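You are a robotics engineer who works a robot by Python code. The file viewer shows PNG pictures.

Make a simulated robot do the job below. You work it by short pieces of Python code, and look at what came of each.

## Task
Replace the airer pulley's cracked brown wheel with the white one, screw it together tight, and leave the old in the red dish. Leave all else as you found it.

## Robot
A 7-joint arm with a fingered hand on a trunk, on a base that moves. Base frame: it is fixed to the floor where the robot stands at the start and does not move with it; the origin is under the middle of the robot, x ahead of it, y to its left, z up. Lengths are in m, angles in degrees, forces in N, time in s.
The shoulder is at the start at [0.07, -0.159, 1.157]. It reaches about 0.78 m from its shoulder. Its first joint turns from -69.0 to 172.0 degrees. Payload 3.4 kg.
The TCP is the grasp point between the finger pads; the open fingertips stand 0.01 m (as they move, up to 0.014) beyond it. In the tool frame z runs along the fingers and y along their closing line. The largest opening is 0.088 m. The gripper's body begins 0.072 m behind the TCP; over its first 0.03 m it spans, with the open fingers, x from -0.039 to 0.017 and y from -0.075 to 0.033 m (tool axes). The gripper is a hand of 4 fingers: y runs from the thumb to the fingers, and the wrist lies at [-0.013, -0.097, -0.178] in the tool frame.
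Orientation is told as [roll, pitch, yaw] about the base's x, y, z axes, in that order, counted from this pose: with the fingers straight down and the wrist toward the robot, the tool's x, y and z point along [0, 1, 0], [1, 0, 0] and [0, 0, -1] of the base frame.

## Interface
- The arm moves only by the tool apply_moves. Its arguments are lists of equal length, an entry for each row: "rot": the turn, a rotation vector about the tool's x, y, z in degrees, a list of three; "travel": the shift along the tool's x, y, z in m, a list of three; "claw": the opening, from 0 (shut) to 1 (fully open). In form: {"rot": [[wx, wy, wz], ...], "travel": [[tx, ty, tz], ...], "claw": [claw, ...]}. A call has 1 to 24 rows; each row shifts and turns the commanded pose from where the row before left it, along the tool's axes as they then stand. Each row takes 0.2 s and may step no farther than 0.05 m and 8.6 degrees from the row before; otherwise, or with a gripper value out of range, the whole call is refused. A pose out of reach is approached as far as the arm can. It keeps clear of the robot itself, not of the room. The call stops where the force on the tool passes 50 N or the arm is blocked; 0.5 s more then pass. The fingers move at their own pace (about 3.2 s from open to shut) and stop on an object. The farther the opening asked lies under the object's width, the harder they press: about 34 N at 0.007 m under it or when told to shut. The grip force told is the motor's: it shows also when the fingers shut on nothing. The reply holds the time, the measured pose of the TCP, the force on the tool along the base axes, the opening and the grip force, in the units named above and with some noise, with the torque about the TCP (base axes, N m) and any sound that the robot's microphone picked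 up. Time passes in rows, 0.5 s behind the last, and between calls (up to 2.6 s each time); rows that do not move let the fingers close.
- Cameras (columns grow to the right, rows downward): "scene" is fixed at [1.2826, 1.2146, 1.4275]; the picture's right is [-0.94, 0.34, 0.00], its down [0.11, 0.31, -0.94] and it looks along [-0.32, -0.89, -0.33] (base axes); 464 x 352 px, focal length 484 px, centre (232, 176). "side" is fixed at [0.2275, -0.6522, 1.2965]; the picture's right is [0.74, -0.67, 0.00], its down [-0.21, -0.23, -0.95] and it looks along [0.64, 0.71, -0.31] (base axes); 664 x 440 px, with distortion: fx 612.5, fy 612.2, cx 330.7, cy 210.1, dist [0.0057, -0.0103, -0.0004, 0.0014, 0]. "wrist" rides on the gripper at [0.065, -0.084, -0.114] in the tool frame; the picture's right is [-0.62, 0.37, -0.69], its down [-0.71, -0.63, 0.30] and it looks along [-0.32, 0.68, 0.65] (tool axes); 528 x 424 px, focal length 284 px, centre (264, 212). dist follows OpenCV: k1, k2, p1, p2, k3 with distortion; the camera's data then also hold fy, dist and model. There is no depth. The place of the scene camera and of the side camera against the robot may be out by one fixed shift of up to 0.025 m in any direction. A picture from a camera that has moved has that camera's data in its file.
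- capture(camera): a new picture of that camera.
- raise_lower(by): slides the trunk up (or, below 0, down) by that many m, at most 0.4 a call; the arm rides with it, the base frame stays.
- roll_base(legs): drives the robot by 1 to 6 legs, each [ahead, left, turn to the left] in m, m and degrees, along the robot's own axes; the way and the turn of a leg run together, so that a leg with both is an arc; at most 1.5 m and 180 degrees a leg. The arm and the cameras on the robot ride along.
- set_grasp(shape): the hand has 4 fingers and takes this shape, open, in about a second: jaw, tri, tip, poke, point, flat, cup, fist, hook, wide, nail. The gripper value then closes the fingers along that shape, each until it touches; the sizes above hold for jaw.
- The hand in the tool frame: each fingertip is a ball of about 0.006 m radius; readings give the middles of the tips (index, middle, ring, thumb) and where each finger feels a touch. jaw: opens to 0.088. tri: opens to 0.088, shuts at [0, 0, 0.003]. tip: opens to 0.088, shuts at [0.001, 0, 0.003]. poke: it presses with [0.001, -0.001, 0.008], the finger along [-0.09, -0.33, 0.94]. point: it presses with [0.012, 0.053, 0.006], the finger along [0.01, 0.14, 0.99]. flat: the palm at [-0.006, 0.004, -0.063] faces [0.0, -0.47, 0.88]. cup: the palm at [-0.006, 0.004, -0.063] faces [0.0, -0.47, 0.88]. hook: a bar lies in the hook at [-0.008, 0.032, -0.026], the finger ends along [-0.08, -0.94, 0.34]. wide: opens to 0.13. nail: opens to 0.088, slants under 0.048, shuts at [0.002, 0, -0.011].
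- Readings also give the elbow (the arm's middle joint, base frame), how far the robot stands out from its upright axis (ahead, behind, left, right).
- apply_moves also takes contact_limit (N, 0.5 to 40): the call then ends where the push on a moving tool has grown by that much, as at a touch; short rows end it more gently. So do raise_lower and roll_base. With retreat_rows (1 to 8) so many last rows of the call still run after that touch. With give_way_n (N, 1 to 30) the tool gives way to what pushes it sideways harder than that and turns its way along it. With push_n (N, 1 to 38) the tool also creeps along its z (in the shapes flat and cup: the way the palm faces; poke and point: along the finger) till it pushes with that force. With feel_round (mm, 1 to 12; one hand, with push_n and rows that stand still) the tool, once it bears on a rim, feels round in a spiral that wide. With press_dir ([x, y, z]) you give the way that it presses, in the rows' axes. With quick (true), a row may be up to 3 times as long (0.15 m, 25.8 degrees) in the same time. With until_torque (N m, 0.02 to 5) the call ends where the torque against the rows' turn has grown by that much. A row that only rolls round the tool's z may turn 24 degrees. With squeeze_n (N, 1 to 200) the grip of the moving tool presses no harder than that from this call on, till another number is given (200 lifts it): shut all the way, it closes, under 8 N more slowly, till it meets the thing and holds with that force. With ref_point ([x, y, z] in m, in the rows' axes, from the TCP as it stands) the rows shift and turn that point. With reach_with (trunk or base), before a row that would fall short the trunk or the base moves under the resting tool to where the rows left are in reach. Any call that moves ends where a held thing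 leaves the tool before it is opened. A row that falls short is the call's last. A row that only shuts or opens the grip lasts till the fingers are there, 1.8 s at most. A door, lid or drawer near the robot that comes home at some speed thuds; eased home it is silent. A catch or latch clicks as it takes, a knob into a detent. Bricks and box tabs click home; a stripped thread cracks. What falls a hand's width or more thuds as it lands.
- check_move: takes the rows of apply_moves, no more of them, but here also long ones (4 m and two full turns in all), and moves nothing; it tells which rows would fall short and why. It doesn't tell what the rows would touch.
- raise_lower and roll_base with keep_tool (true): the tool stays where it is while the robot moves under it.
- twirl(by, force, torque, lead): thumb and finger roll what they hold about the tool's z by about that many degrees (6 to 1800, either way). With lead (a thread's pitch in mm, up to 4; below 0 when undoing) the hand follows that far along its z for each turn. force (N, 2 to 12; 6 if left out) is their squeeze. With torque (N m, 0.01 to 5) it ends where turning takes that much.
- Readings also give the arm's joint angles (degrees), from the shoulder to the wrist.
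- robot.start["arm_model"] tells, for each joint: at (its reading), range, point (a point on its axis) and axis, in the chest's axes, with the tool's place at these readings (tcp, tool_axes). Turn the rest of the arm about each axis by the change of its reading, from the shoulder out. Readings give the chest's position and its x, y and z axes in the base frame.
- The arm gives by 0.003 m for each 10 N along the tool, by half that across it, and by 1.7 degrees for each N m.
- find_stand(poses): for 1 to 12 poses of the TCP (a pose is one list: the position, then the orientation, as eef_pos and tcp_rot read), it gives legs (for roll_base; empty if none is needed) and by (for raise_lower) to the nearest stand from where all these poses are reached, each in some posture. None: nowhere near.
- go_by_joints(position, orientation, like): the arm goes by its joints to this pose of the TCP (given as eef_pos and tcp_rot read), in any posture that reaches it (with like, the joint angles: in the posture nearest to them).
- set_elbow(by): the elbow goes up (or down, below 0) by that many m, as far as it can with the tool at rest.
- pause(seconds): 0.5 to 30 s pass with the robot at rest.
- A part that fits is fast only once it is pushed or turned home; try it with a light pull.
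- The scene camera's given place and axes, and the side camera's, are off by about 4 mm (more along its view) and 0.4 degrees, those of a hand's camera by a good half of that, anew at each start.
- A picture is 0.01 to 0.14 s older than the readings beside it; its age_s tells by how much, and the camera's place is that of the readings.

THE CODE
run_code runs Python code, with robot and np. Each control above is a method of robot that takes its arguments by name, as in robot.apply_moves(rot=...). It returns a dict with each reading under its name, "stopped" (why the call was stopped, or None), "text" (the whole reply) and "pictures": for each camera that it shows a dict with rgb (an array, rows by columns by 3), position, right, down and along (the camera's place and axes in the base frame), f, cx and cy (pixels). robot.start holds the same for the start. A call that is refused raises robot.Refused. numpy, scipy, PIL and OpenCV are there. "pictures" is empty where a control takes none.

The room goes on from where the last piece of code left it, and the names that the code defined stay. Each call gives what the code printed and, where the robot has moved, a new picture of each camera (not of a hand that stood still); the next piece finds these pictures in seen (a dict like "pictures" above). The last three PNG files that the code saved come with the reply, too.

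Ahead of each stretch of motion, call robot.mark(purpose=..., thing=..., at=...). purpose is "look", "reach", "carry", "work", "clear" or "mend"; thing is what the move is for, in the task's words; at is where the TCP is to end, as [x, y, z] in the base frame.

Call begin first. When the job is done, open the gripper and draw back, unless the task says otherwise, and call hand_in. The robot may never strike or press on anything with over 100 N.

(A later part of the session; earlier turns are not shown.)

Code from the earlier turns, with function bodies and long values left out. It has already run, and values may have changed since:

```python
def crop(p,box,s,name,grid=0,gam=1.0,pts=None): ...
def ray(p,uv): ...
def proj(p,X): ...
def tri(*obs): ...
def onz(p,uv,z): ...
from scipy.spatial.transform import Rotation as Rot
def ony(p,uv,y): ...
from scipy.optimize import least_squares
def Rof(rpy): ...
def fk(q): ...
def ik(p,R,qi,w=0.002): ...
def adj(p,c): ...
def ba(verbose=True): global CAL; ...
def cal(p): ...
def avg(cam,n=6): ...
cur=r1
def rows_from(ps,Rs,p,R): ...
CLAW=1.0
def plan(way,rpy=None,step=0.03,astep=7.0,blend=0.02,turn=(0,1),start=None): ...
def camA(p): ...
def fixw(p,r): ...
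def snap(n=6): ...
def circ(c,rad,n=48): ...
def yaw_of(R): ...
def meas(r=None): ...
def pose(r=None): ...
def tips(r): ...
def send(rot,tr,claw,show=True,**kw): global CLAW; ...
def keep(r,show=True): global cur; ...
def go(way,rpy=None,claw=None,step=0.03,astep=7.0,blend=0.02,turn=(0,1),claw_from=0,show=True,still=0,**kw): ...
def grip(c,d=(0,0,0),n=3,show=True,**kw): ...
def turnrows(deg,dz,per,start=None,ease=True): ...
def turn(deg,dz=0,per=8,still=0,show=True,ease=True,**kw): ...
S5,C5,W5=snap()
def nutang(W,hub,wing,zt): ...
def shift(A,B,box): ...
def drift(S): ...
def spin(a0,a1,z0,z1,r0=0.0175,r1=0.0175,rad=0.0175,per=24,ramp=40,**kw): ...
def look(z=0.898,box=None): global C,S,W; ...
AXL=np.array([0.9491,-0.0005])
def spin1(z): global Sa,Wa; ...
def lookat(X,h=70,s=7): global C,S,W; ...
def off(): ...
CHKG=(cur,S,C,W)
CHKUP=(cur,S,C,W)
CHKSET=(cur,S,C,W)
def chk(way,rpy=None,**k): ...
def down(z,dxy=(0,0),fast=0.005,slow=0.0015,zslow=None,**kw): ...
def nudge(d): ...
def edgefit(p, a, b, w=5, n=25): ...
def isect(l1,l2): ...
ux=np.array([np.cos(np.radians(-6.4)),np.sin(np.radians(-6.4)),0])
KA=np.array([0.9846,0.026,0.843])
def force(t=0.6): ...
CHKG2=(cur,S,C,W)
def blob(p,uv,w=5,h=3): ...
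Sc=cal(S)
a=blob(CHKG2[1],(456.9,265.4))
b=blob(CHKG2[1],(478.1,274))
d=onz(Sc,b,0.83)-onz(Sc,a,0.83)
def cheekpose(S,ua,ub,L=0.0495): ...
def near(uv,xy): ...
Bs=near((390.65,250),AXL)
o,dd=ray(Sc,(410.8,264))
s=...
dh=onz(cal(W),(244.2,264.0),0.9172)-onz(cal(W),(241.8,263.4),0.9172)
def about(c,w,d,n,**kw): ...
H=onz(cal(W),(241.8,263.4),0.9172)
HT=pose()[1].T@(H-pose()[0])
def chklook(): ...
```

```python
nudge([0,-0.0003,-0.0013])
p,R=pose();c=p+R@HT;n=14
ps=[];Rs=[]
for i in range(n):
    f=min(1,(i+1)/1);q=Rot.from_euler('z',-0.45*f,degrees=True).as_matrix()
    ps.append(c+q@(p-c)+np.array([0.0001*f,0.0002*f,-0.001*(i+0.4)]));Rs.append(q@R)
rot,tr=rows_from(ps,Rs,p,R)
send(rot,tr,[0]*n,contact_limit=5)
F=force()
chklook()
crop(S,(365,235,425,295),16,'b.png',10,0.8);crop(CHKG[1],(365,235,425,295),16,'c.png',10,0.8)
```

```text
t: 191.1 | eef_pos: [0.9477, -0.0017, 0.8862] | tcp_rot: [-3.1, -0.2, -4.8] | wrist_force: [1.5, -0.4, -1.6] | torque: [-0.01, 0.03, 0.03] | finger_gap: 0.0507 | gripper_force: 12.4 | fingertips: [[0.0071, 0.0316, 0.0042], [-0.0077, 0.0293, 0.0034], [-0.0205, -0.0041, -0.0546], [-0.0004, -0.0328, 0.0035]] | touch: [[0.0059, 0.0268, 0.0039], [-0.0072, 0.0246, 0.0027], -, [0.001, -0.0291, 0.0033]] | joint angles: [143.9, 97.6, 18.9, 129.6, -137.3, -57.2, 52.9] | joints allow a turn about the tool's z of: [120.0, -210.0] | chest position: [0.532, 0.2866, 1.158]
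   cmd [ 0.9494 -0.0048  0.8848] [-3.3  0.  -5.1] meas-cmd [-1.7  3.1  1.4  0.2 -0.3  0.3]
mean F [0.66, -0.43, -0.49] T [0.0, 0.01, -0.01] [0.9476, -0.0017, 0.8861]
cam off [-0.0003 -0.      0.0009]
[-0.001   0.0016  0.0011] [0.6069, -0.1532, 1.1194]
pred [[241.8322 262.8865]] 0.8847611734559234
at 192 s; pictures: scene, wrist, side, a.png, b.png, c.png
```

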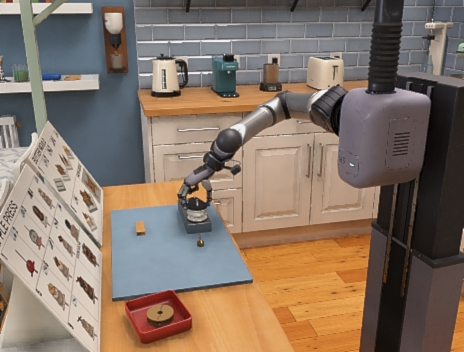

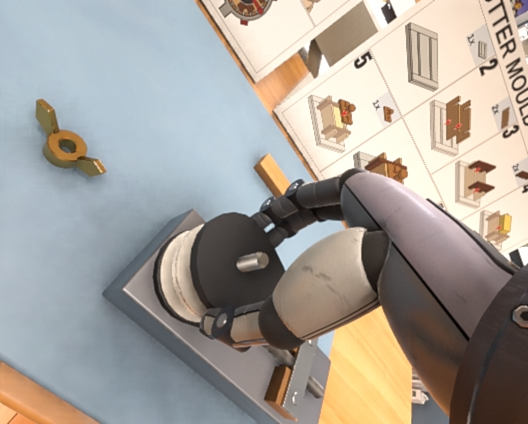

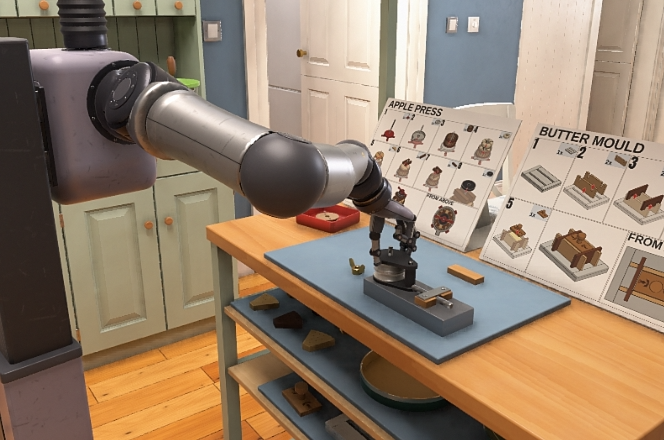

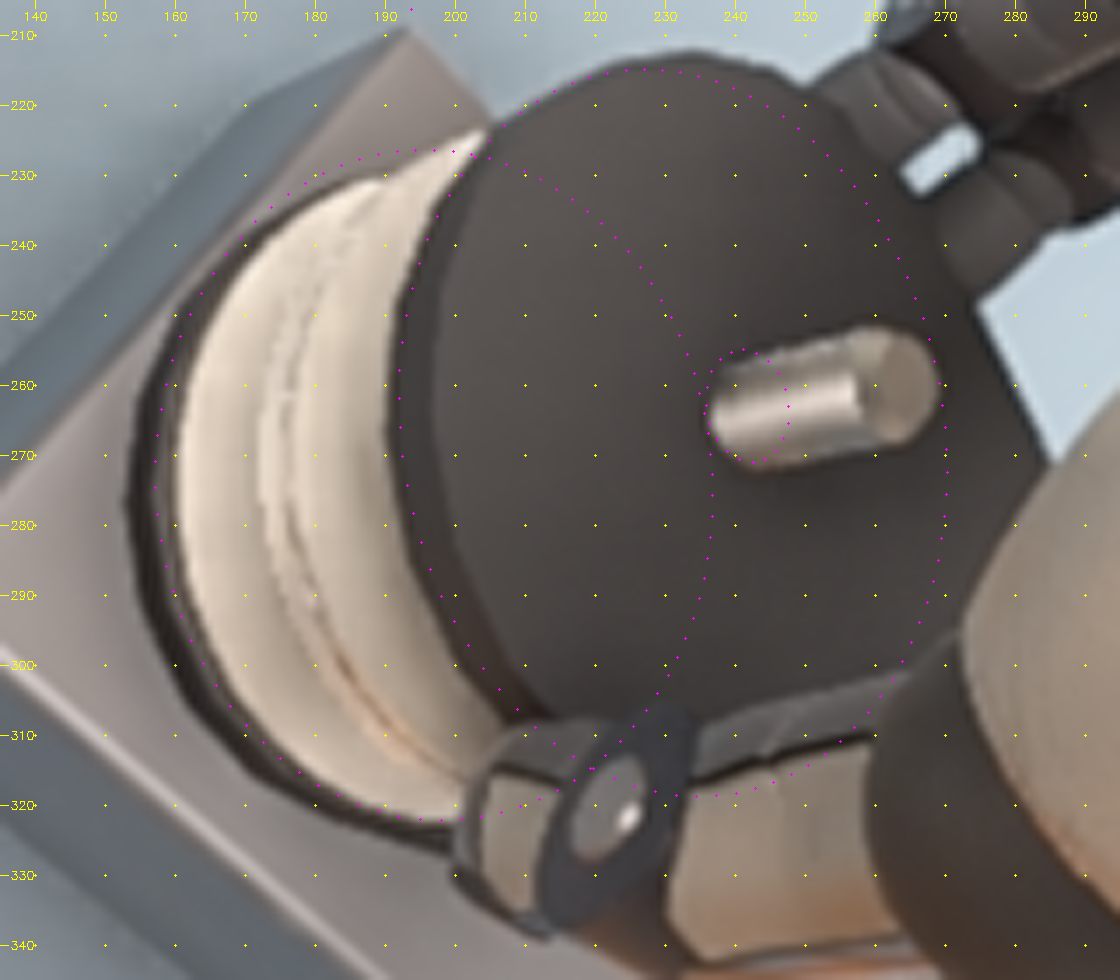

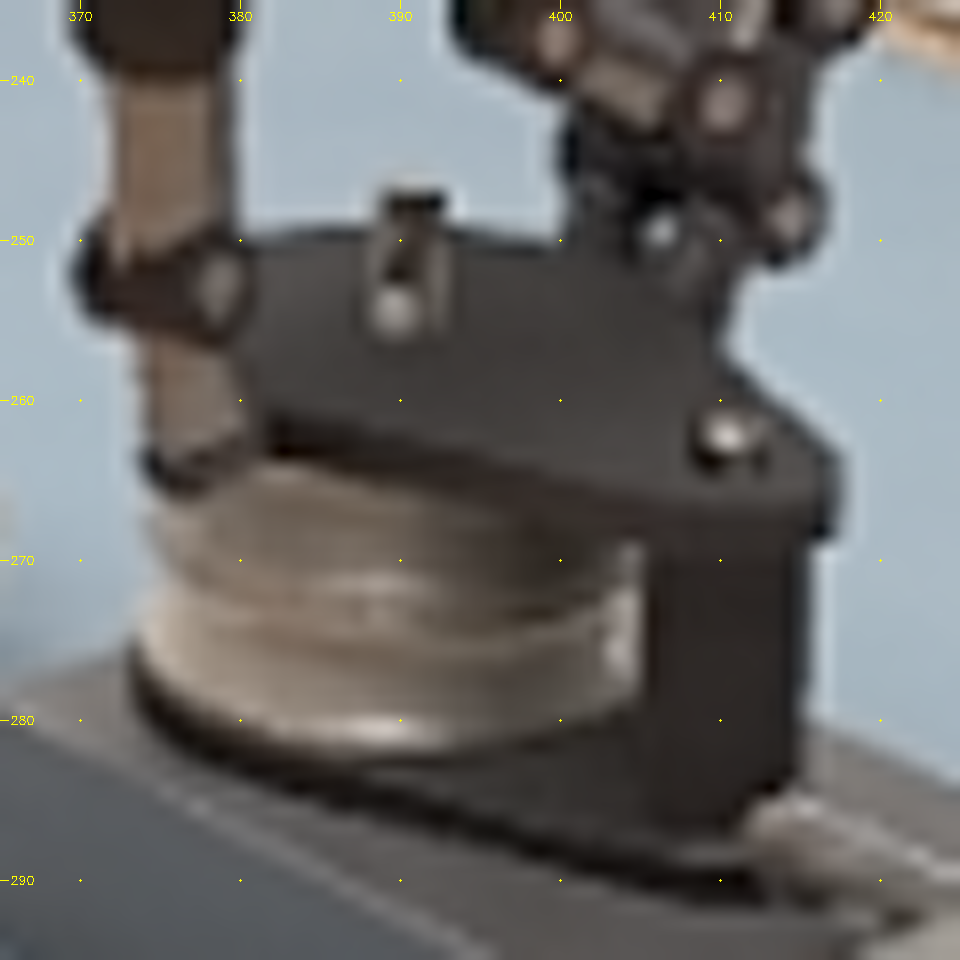

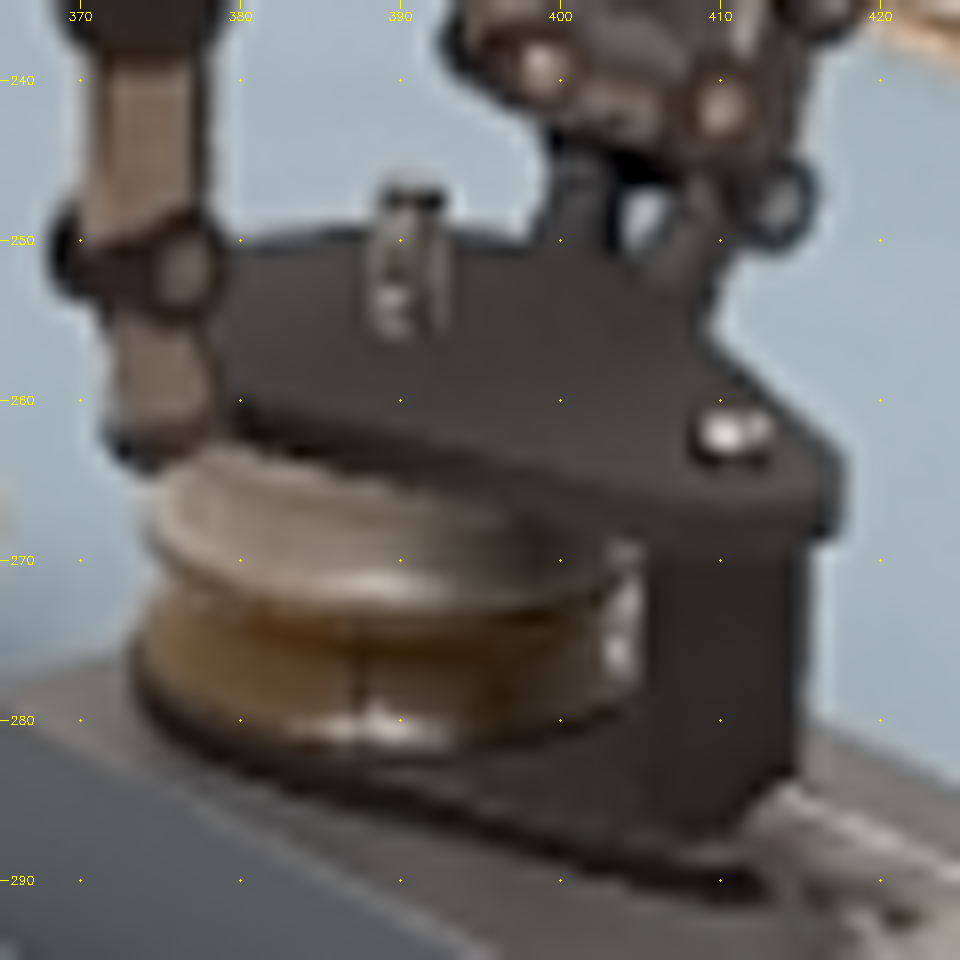

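```python
print('first crack',nutang(W5,(246,259.3),(252.5,218),0.8975))
nudge([-0.0003,0.0012,0.0013])
robot.mark(purpose="clear",thing="pulley cheek",at=[0.949,-0.003,0.93])
grip(0.78,n=1,show=False)
p=pose()[0]
way=[[p[0],p[1],0.93],[0.9705,0.1004,0.925],[0.9705,0.1004,0.852]]
if chk(way,[0,0,-6],step=0.02,blend=0.03,turn=(0.15,0.9)):
    robot.mark(purpose="reach",thing="wing nut",at=[0.9705,0.1004,0.823])
    go(way,[0,0,-6],step=0.02,blend=0.03,turn=(0.15,0.9),claw=0.36,claw_from=0.35)
    lookat(pose()[0]-[0,0,0.03],60,8);print(off(),cur['elbow'])
    X=circ([0.9705,0.1004,0.8225],0.0102,40)
    crop(W,(165,220,285,330),8,'a.png',10,0.7,proj(cal(W),np.r_[X,tips(cur)]))
    crop(S,(340,225,430,295),12,'b.png',10,0.8);drift(S)
```

```text
first crack (array([0.95  , 0.0021, 0.8975]), np.float64(0.01970590754633385), np.float64(-1.3988962897833808))
14 every row is in reach
t: 196.7 | eef_pos: [0.9705, 0.1009, 0.8516] | tcp_rot: [0.2, 0.2, -6.4] | wrist_force: [-0.2, 0.3, 0.1] | torque: [-0.02, 0.01, -0.02] | finger_gap: 0.03 | gripper_force: 0.0 | fingertips: [[0.007, 0.0213, 0.0034], [-0.0084, 0.0223, 0.0041], [-0.0206, -0.006, -0.0468], [-0.0003, -0.0225, 0.0032]] | joint angles: [116.4, 58.6, 31.5, 128.1, -148.5, -52.0, 101.6] | joints allow a turn about the tool's z of: [100.0, -210.0] | chest position: [0.5323, 0.287, 1.158]
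   cmd [0.9705 0.1004 0.852 ] [-0.  0. -6.] meas-cmd [ 0.   0.5 -0.4  0.2  0.2 -0.4]
cam off [0.0007 0.0003 0.0003]
[ 0.0004  0.0004 -0.    ] [0.7518, -0.0999, 1.2047]
block (array([-0.39,  0.4 ], dtype=float32), 0.857) mat corner (array([0.11, 0.22], dtype=float32), 0.972) board (array([ 0.01, -0.  ], dtype=float32), 1.0)
at 197 s; pictures: scene, wrist, side, c.png, a.png, b.png
```

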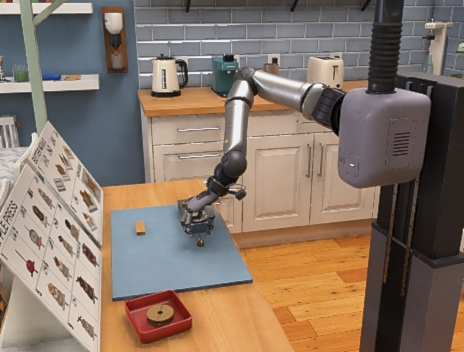

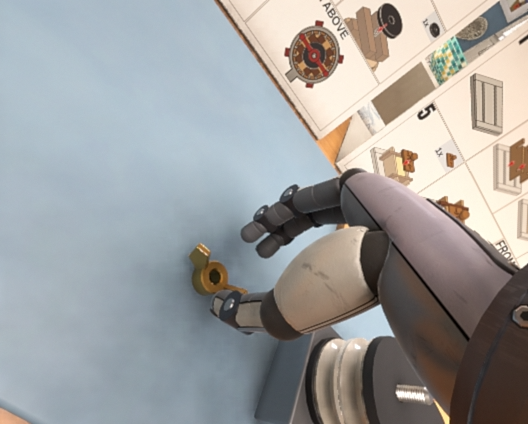

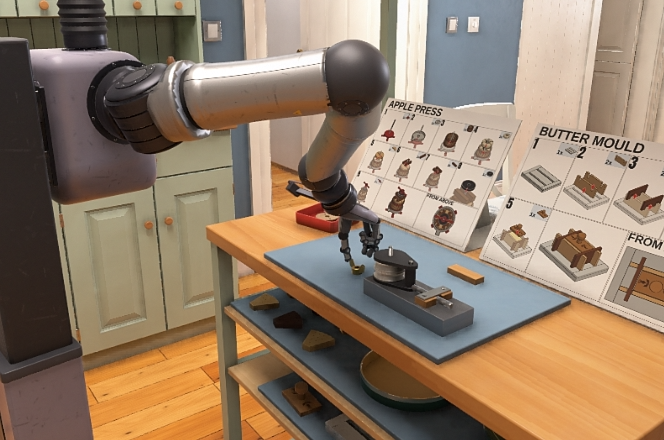

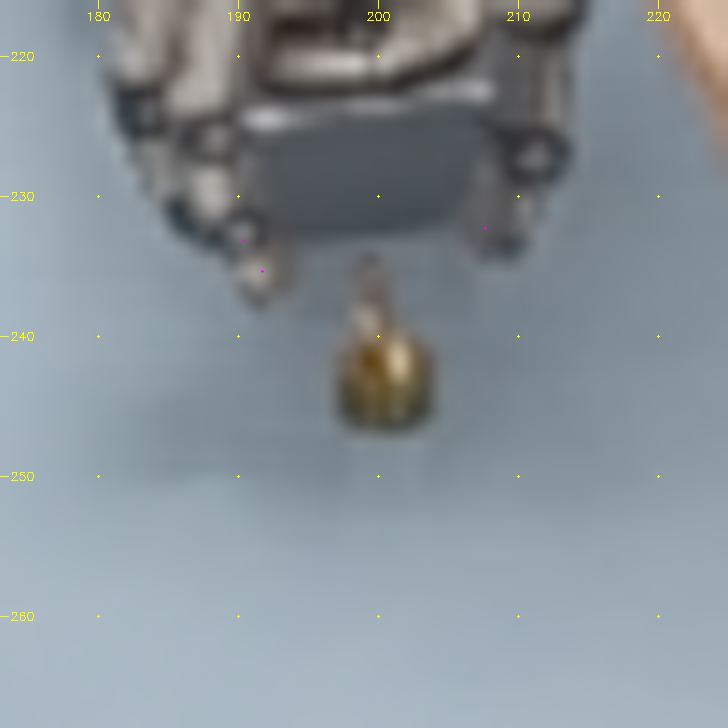

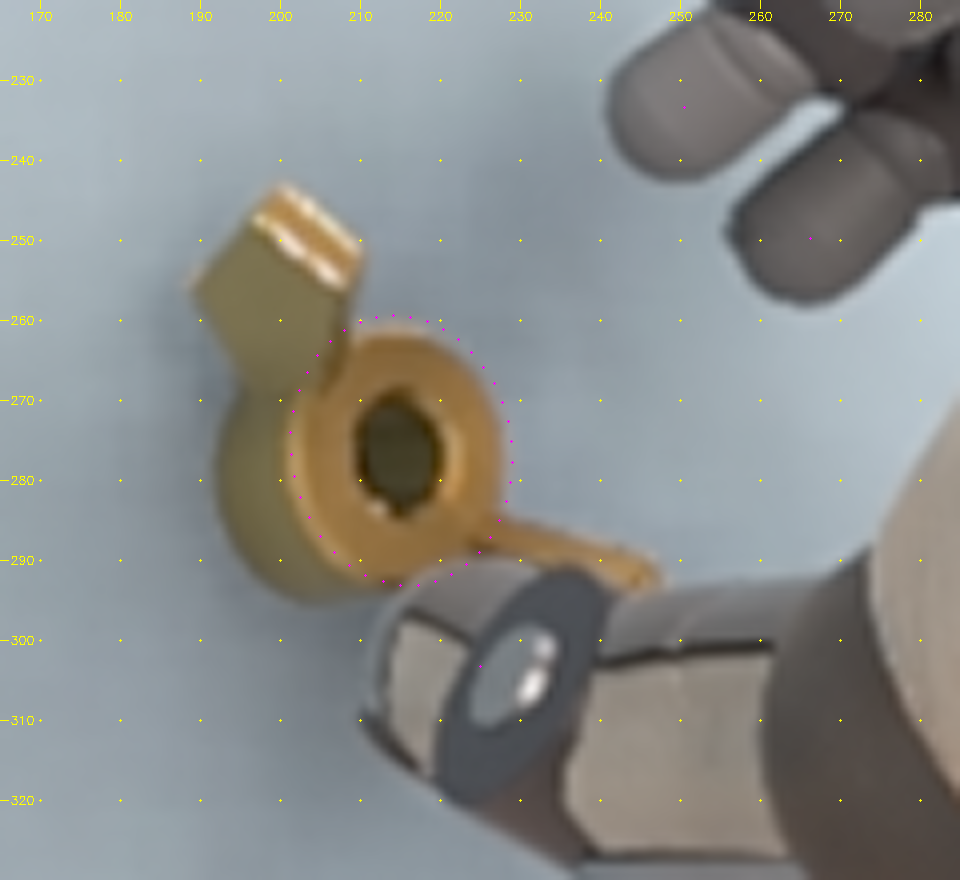

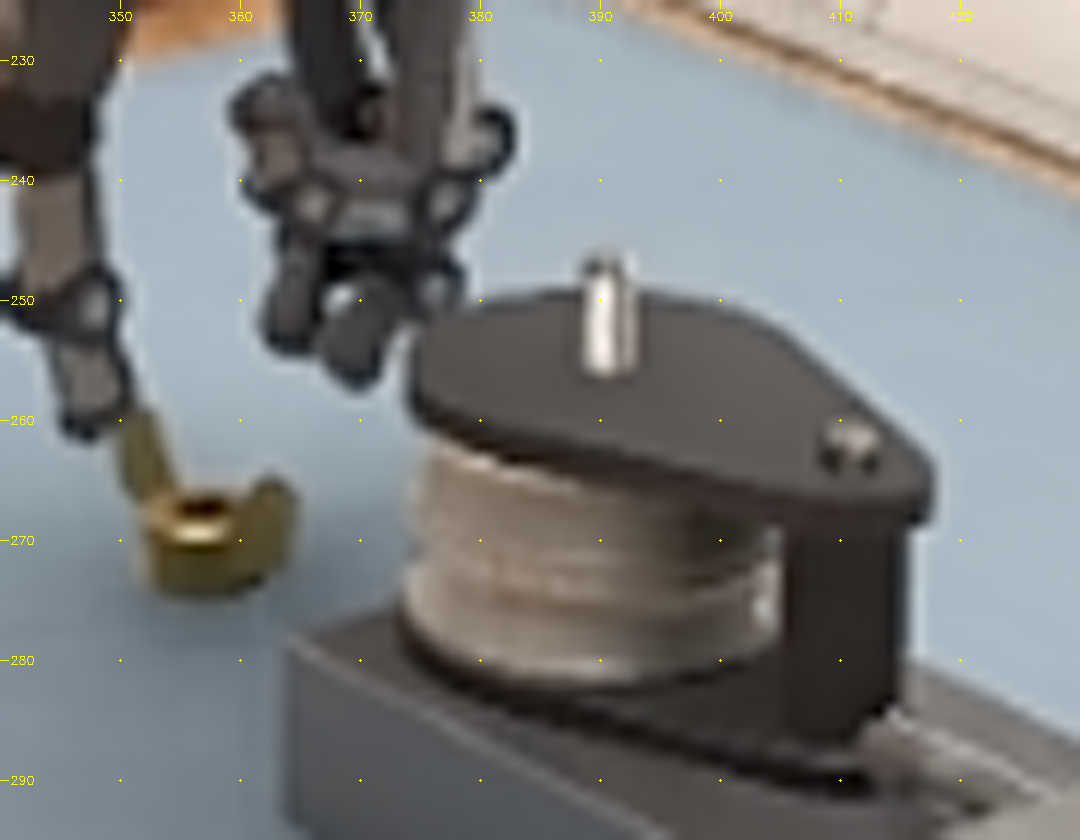

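```python
c,_,ya=nutang(W,(214.8,277.3),(203.3,249.8),0.8225);print(c,ya)
R=Rof([0,0,ya-1]);t=c[:2]-0.0003*R[:2,1]
r=go([[t[0],t[1],0.836],[t[0],t[1],0.8225]],[0,0,ya-1],claw=0.31,step=0.005,blend=0.004,contact_limit=3)
r=grip(0,n=4,squeeze_n=7)
lookat(pose()[0],60,8);print(off());NUTG2=(cur,S,C,W)
crop(W,(182,194,312,334),7,'a.png',10,0.6)
```

```text
[0.9694 0.1005 0.8225] -5.3427656736093345
t: 198.7 | eef_pos: [0.9691, 0.1007, 0.8225] | tcp_rot: [0.2, 0.2, -6.4] | wrist_force: [-0.3, 0.1, 0.5] | torque: [0.01, 0.01, 0.01] | finger_gap: 0.0266 | gripper_force: 0.1 | fingertips: [[0.0078, 0.0185, 0.0037], [-0.0081, 0.0189, 0.0033], [-0.0211, -0.0063, -0.0461], [-0.0005, -0.0198, 0.0013]] | touch: [[0.0108, 0.02, 0.0097], -, -, -] | joint angles: [109.8, 56.9, 32.4, 125.1, -154.4, -51.2, 106.2] | joints allow a turn about the tool's z of: [100.0, -210.0] | chest position: [0.5324, 0.2871, 1.158]
   cmd [0.9691 0.1006 0.8225] [ 0.   0.  -6.3] meas-cmd [-0.   0.1  0.   0.2  0.2 -0.1]
t: 200.7 | eef_pos: [0.9688, 0.1006, 0.8227] | tcp_rot: [0.2, 0.2, -6.4] | wrist_force: [0.4, -1.3, 2.4] | mean force: [0.47, -0.35, 2.32] | torque: [-0.02, -0.05, -0.04] | finger_gap: 0.0099 | gripper_force: 7.1 | fingertips: [[0.008, 0.0097, 0.0037], [-0.0064, 0.0099, 0.0028], [-0.0208, -0.0063, -0.0519], [-0.0009, -0.0141, 0.003]] | touch: [[0.0059, 0.0094, 0.0055], [-0.0047, 0.0061, 0.0025], -, [0.001, -0.0098, 0.0044]] | joint angles: [109.8, 56.9, 32.4, 125.2, -154.5, -51.3, 106.3] | joints allow a turn about the tool's z of: [100.0, -210.0] | chest position: [0.5321, 0.2869, 1.158]
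   cmd [0.9691 0.1006 0.8225] [ 0.   0.  -6.3] meas-cmd [-0.3  0.   0.2  0.2  0.2 -0.1]
cam off [ 0.0012 -0.0011 -0.0019]
[ 0.0004 -0.0006 -0.0008]
at 201 s; pictures: scene, wrist, side, b.png, c.png, a.png
```

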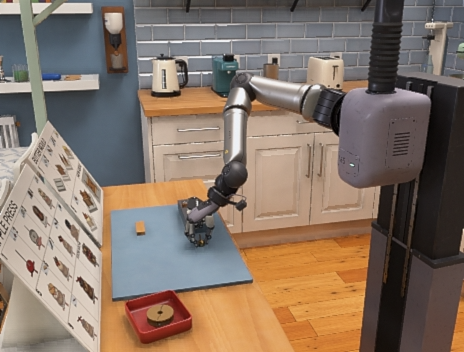

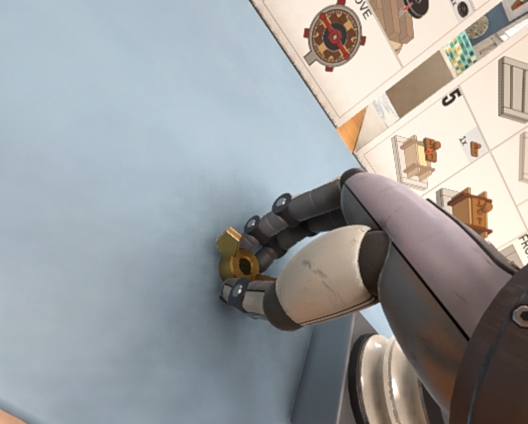

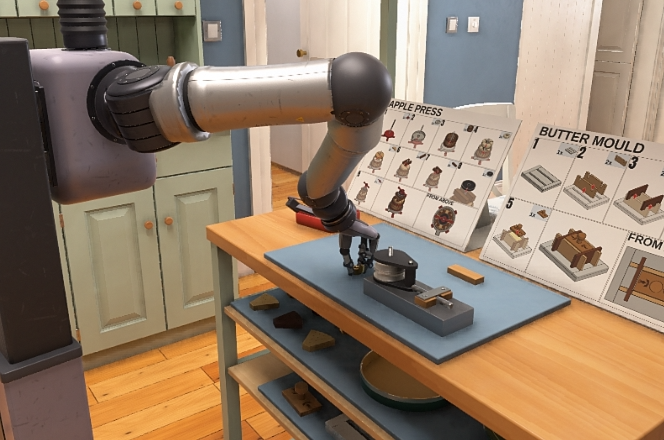

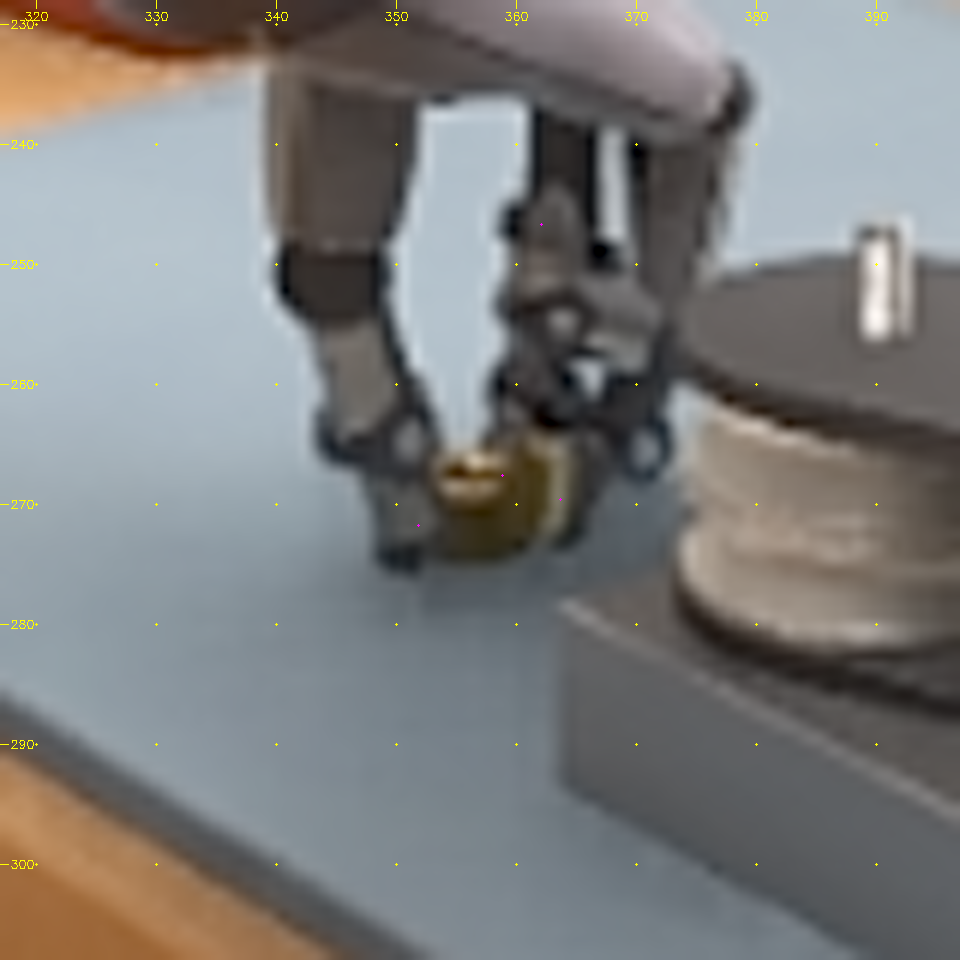

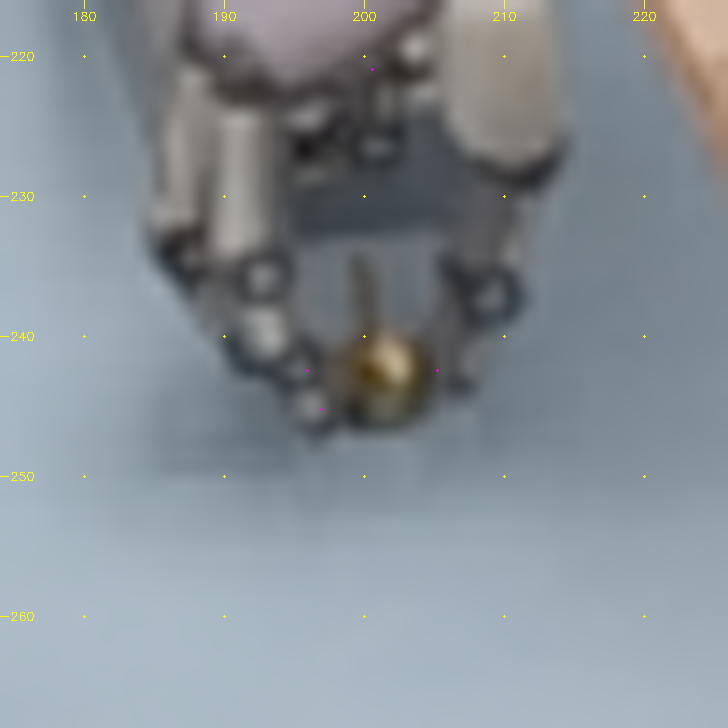

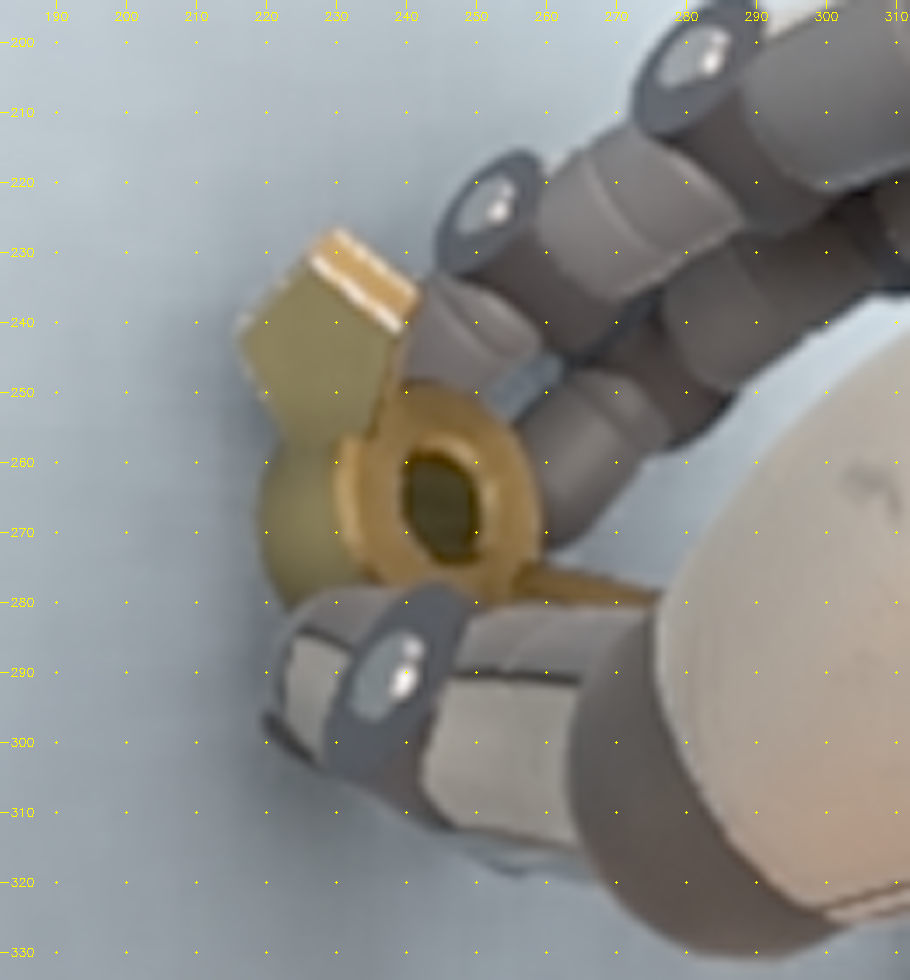

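```python
p=pose()[0]
way=[[p[0],p[1],0.935],[0.9492,0.0,0.945],[0.9492,0.0,0.916]]
if chk(way,[0,0,80],step=0.02,astep=8,blend=0.04,turn=(0.2,0.9)):
    robot.mark(purpose="carry",thing="wing nut",at=[0.9492,0.0,0.904])
    go(way,[0,0,80],step=0.02,astep=8,blend=0.04,turn=(0.2,0.9))
def nutlook():
    lookat([0.9493,-0.0005,0.90],85,6);print(off(),cur['elbow'])
    z=pose()[0][2]
    X=np.r_[circ(np.r_[AXL,0.887],0.029,90),circ(np.r_[AXL,0.887],0.004,20),circ(np.r_[AXL,z],0.0043,20),circ(np.r_[AXL,z],0.0102,40)]
    crop(W,(165,210,285,335),8,'a.png',10,0.6,proj(cal(W),X));print('pred',proj(cal(W),np.r_[AXL,z]),z)
    crop(S,(370,222,410,262),25,'b.png',5,0.7)
    crop(C,(182,182,212,212),25,'c.png',5,0.7)
nutlook()
```

```text
21 every row is in reach
t: 205.7 | eef_pos: [0.949, 0.0009, 0.9148] | tcp_rot: [0.3, 0.2, 79.7] | wrist_force: [-0.2, -0.5, -0.2] | torque: [0.03, -0.01, 0.02] | finger_gap: 0.0083 | gripper_force: 5.8 | fingertips: [[0.0085, 0.0108, 0.0051], [-0.0064, 0.0099, 0.0028], [-0.0207, -0.0042, -0.0551], [-0.0003, -0.0137, 0.0033]] | touch: [[0.0051, 0.0079, 0.005], [-0.0053, 0.0058, 0.0033], -, [0.0014, -0.0108, 0.0029]] | joint angles: [138.6, 75.2, 21.2, 98.9, -41.5, -57.4, -83.8] | joints allow a turn about the tool's z of: [100.0, -120.0] | chest position: [0.5322, 0.2866, 1.1578]
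   cmd [0.9492 0.     0.916 ] [ 0.  0. 80.] meas-cmd [-0.2  0.9 -1.2 -0.1  0.3 -0.3]
cam off [ 0.002   0.0005 -0.0004]
[ 0.0009  0.0007 -0.0008] [0.6724, -0.1386, 1.2008]
pred [[246.7986 267.9148]] 0.9159999999999993
at 206 s; pictures: scene, wrist, side, a.png, b.png, c.png
```

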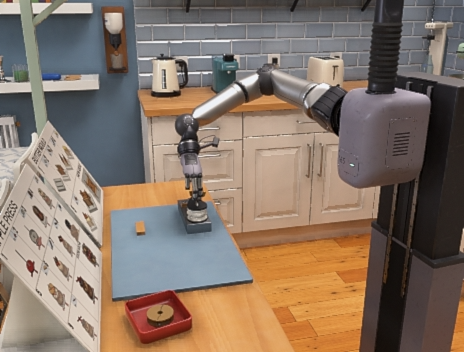

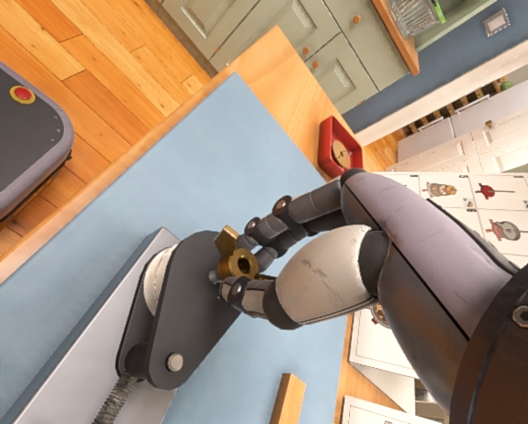

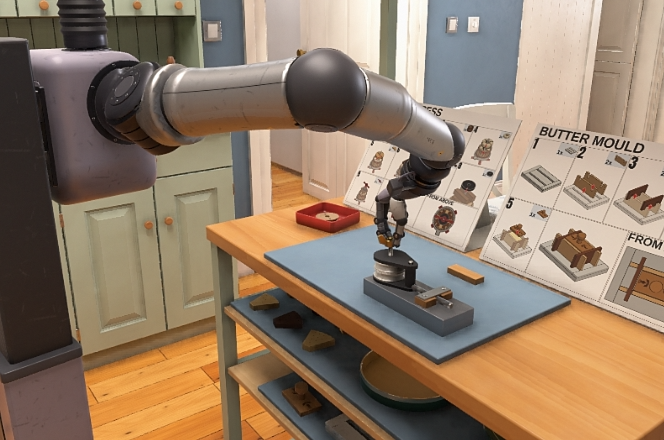

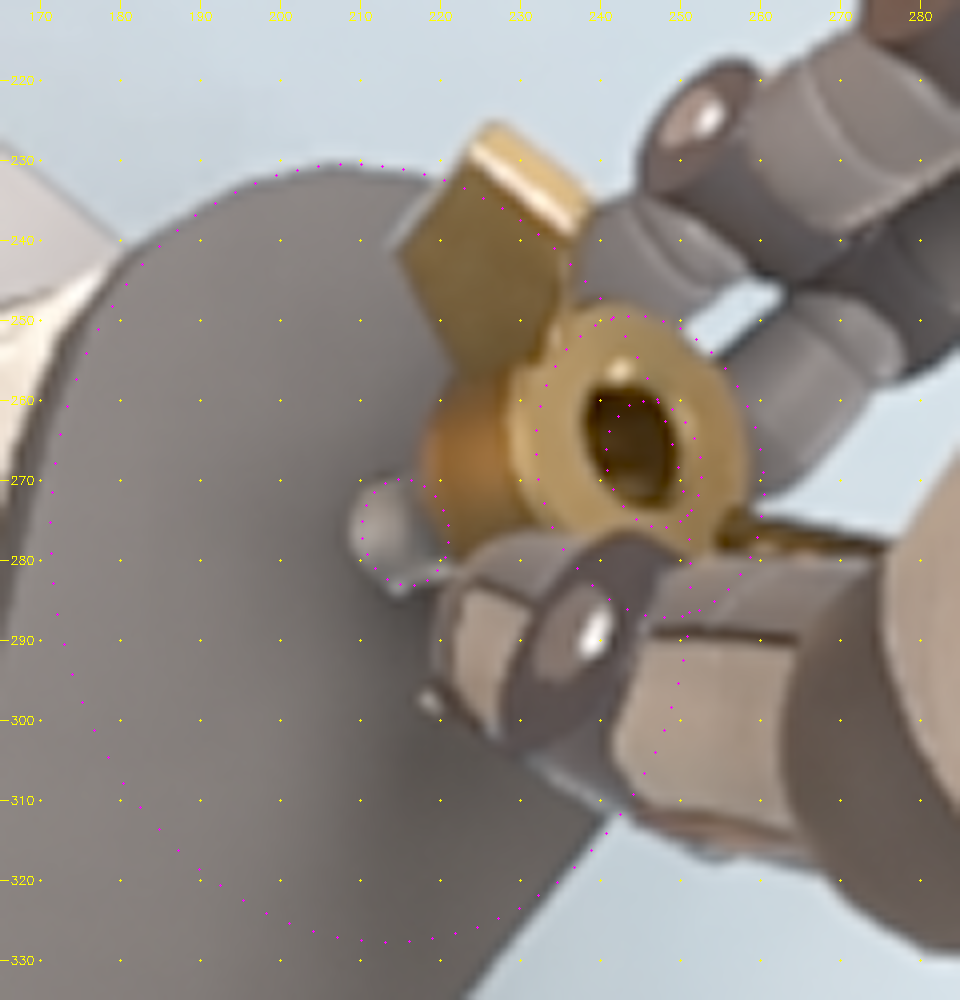

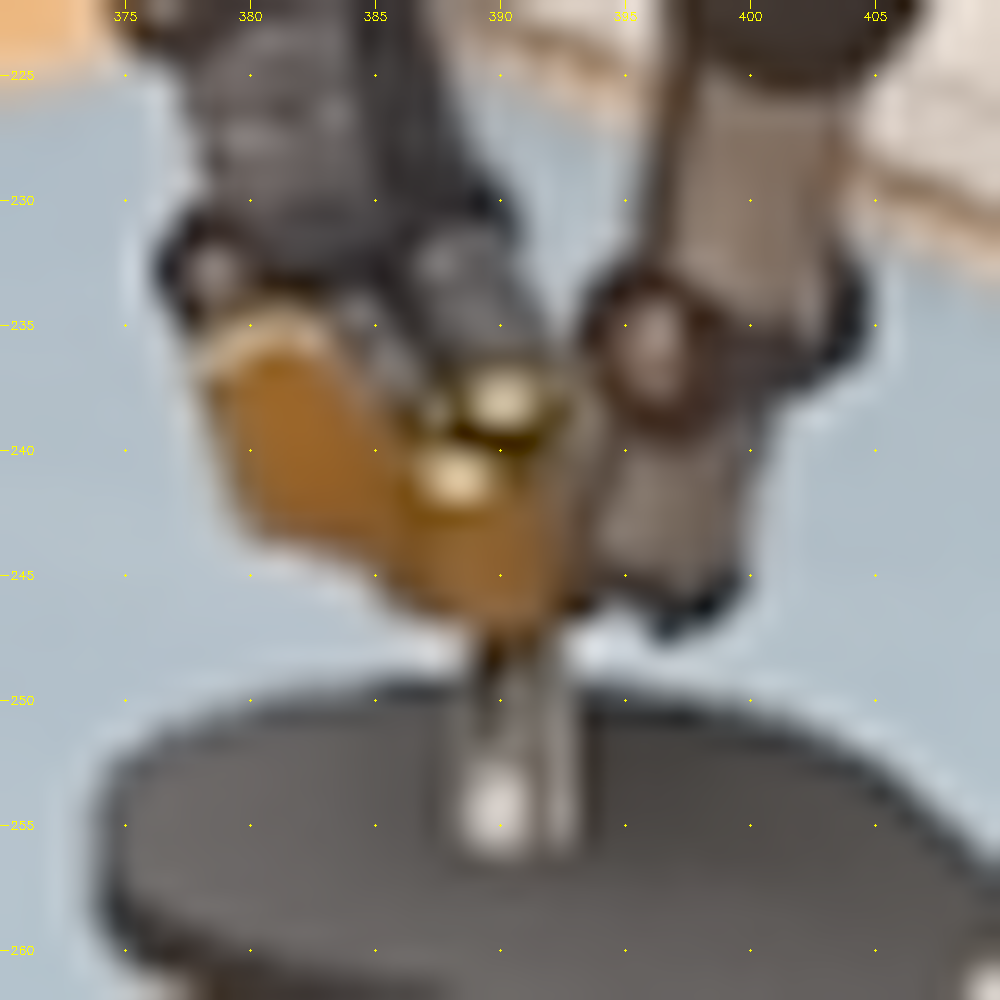

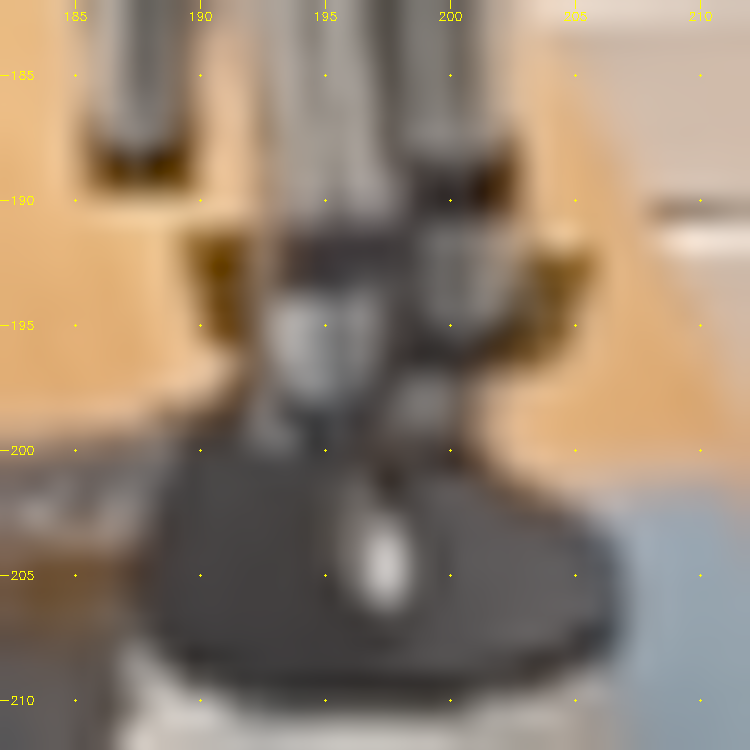

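```python
nudge([0.0002,0.0004,-0.0006])
p,R=pose();NTc=onz(cal(W),(243.7,265.8),p[2]-0.0005);NTT=R.T@(NTc-p);print(NTc,NTT)
about(NTc,4.3*R[:,1],np.r_[(AXL-NTc[:2])*0.9,-0.003],4)
nutlook()
```

```text
[0.9473 0.0001 0.9149] [ 0.002  -0.0006  0.0005]
t: 207.0 | eef_pos: [0.9508, -0.0007, 0.9118] | tcp_rot: [4.3, -0.1, 79.8] | wrist_force: [0.9, 0.0, -0.3] | torque: [0.0, -0.01, -0.01] | finger_gap: 0.0083 | gripper_force: 6.0 | fingertips: [[0.0085, 0.0108, 0.0051], [-0.0064, 0.0099, 0.0028], [-0.0207, -0.0042, -0.0551], [-0.0003, -0.0137, 0.0033]] | touch: [[0.0061, 0.0074, 0.0043], [-0.0052, 0.0067, 0.0022], -, [0.0018, -0.0101, 0.0039]] | joint angles: [133.6, 71.1, 23.1, 94.8, -36.2, -59.5, -85.5] | joints allow a turn about the tool's z of: [130.0, -120.0] | chest position: [0.5322, 0.2866, 1.1578]
   cmd [ 0.9511 -0.0002  0.9122] [ 4.3  0.  80. ] meas-cmd [-0.3 -0.5 -0.4  0.1 -0.  -0.2]
cam off [ 0.0011  0.0003 -0.0018]
[ 0.0004 -0.0001 -0.0011] [0.6925, -0.1336, 1.2094]
pred [[244.2998 265.9203]] 0.9122448994176034
at 207 s; pictures: scene, wrist, side, a.png, b.png, c.png
```

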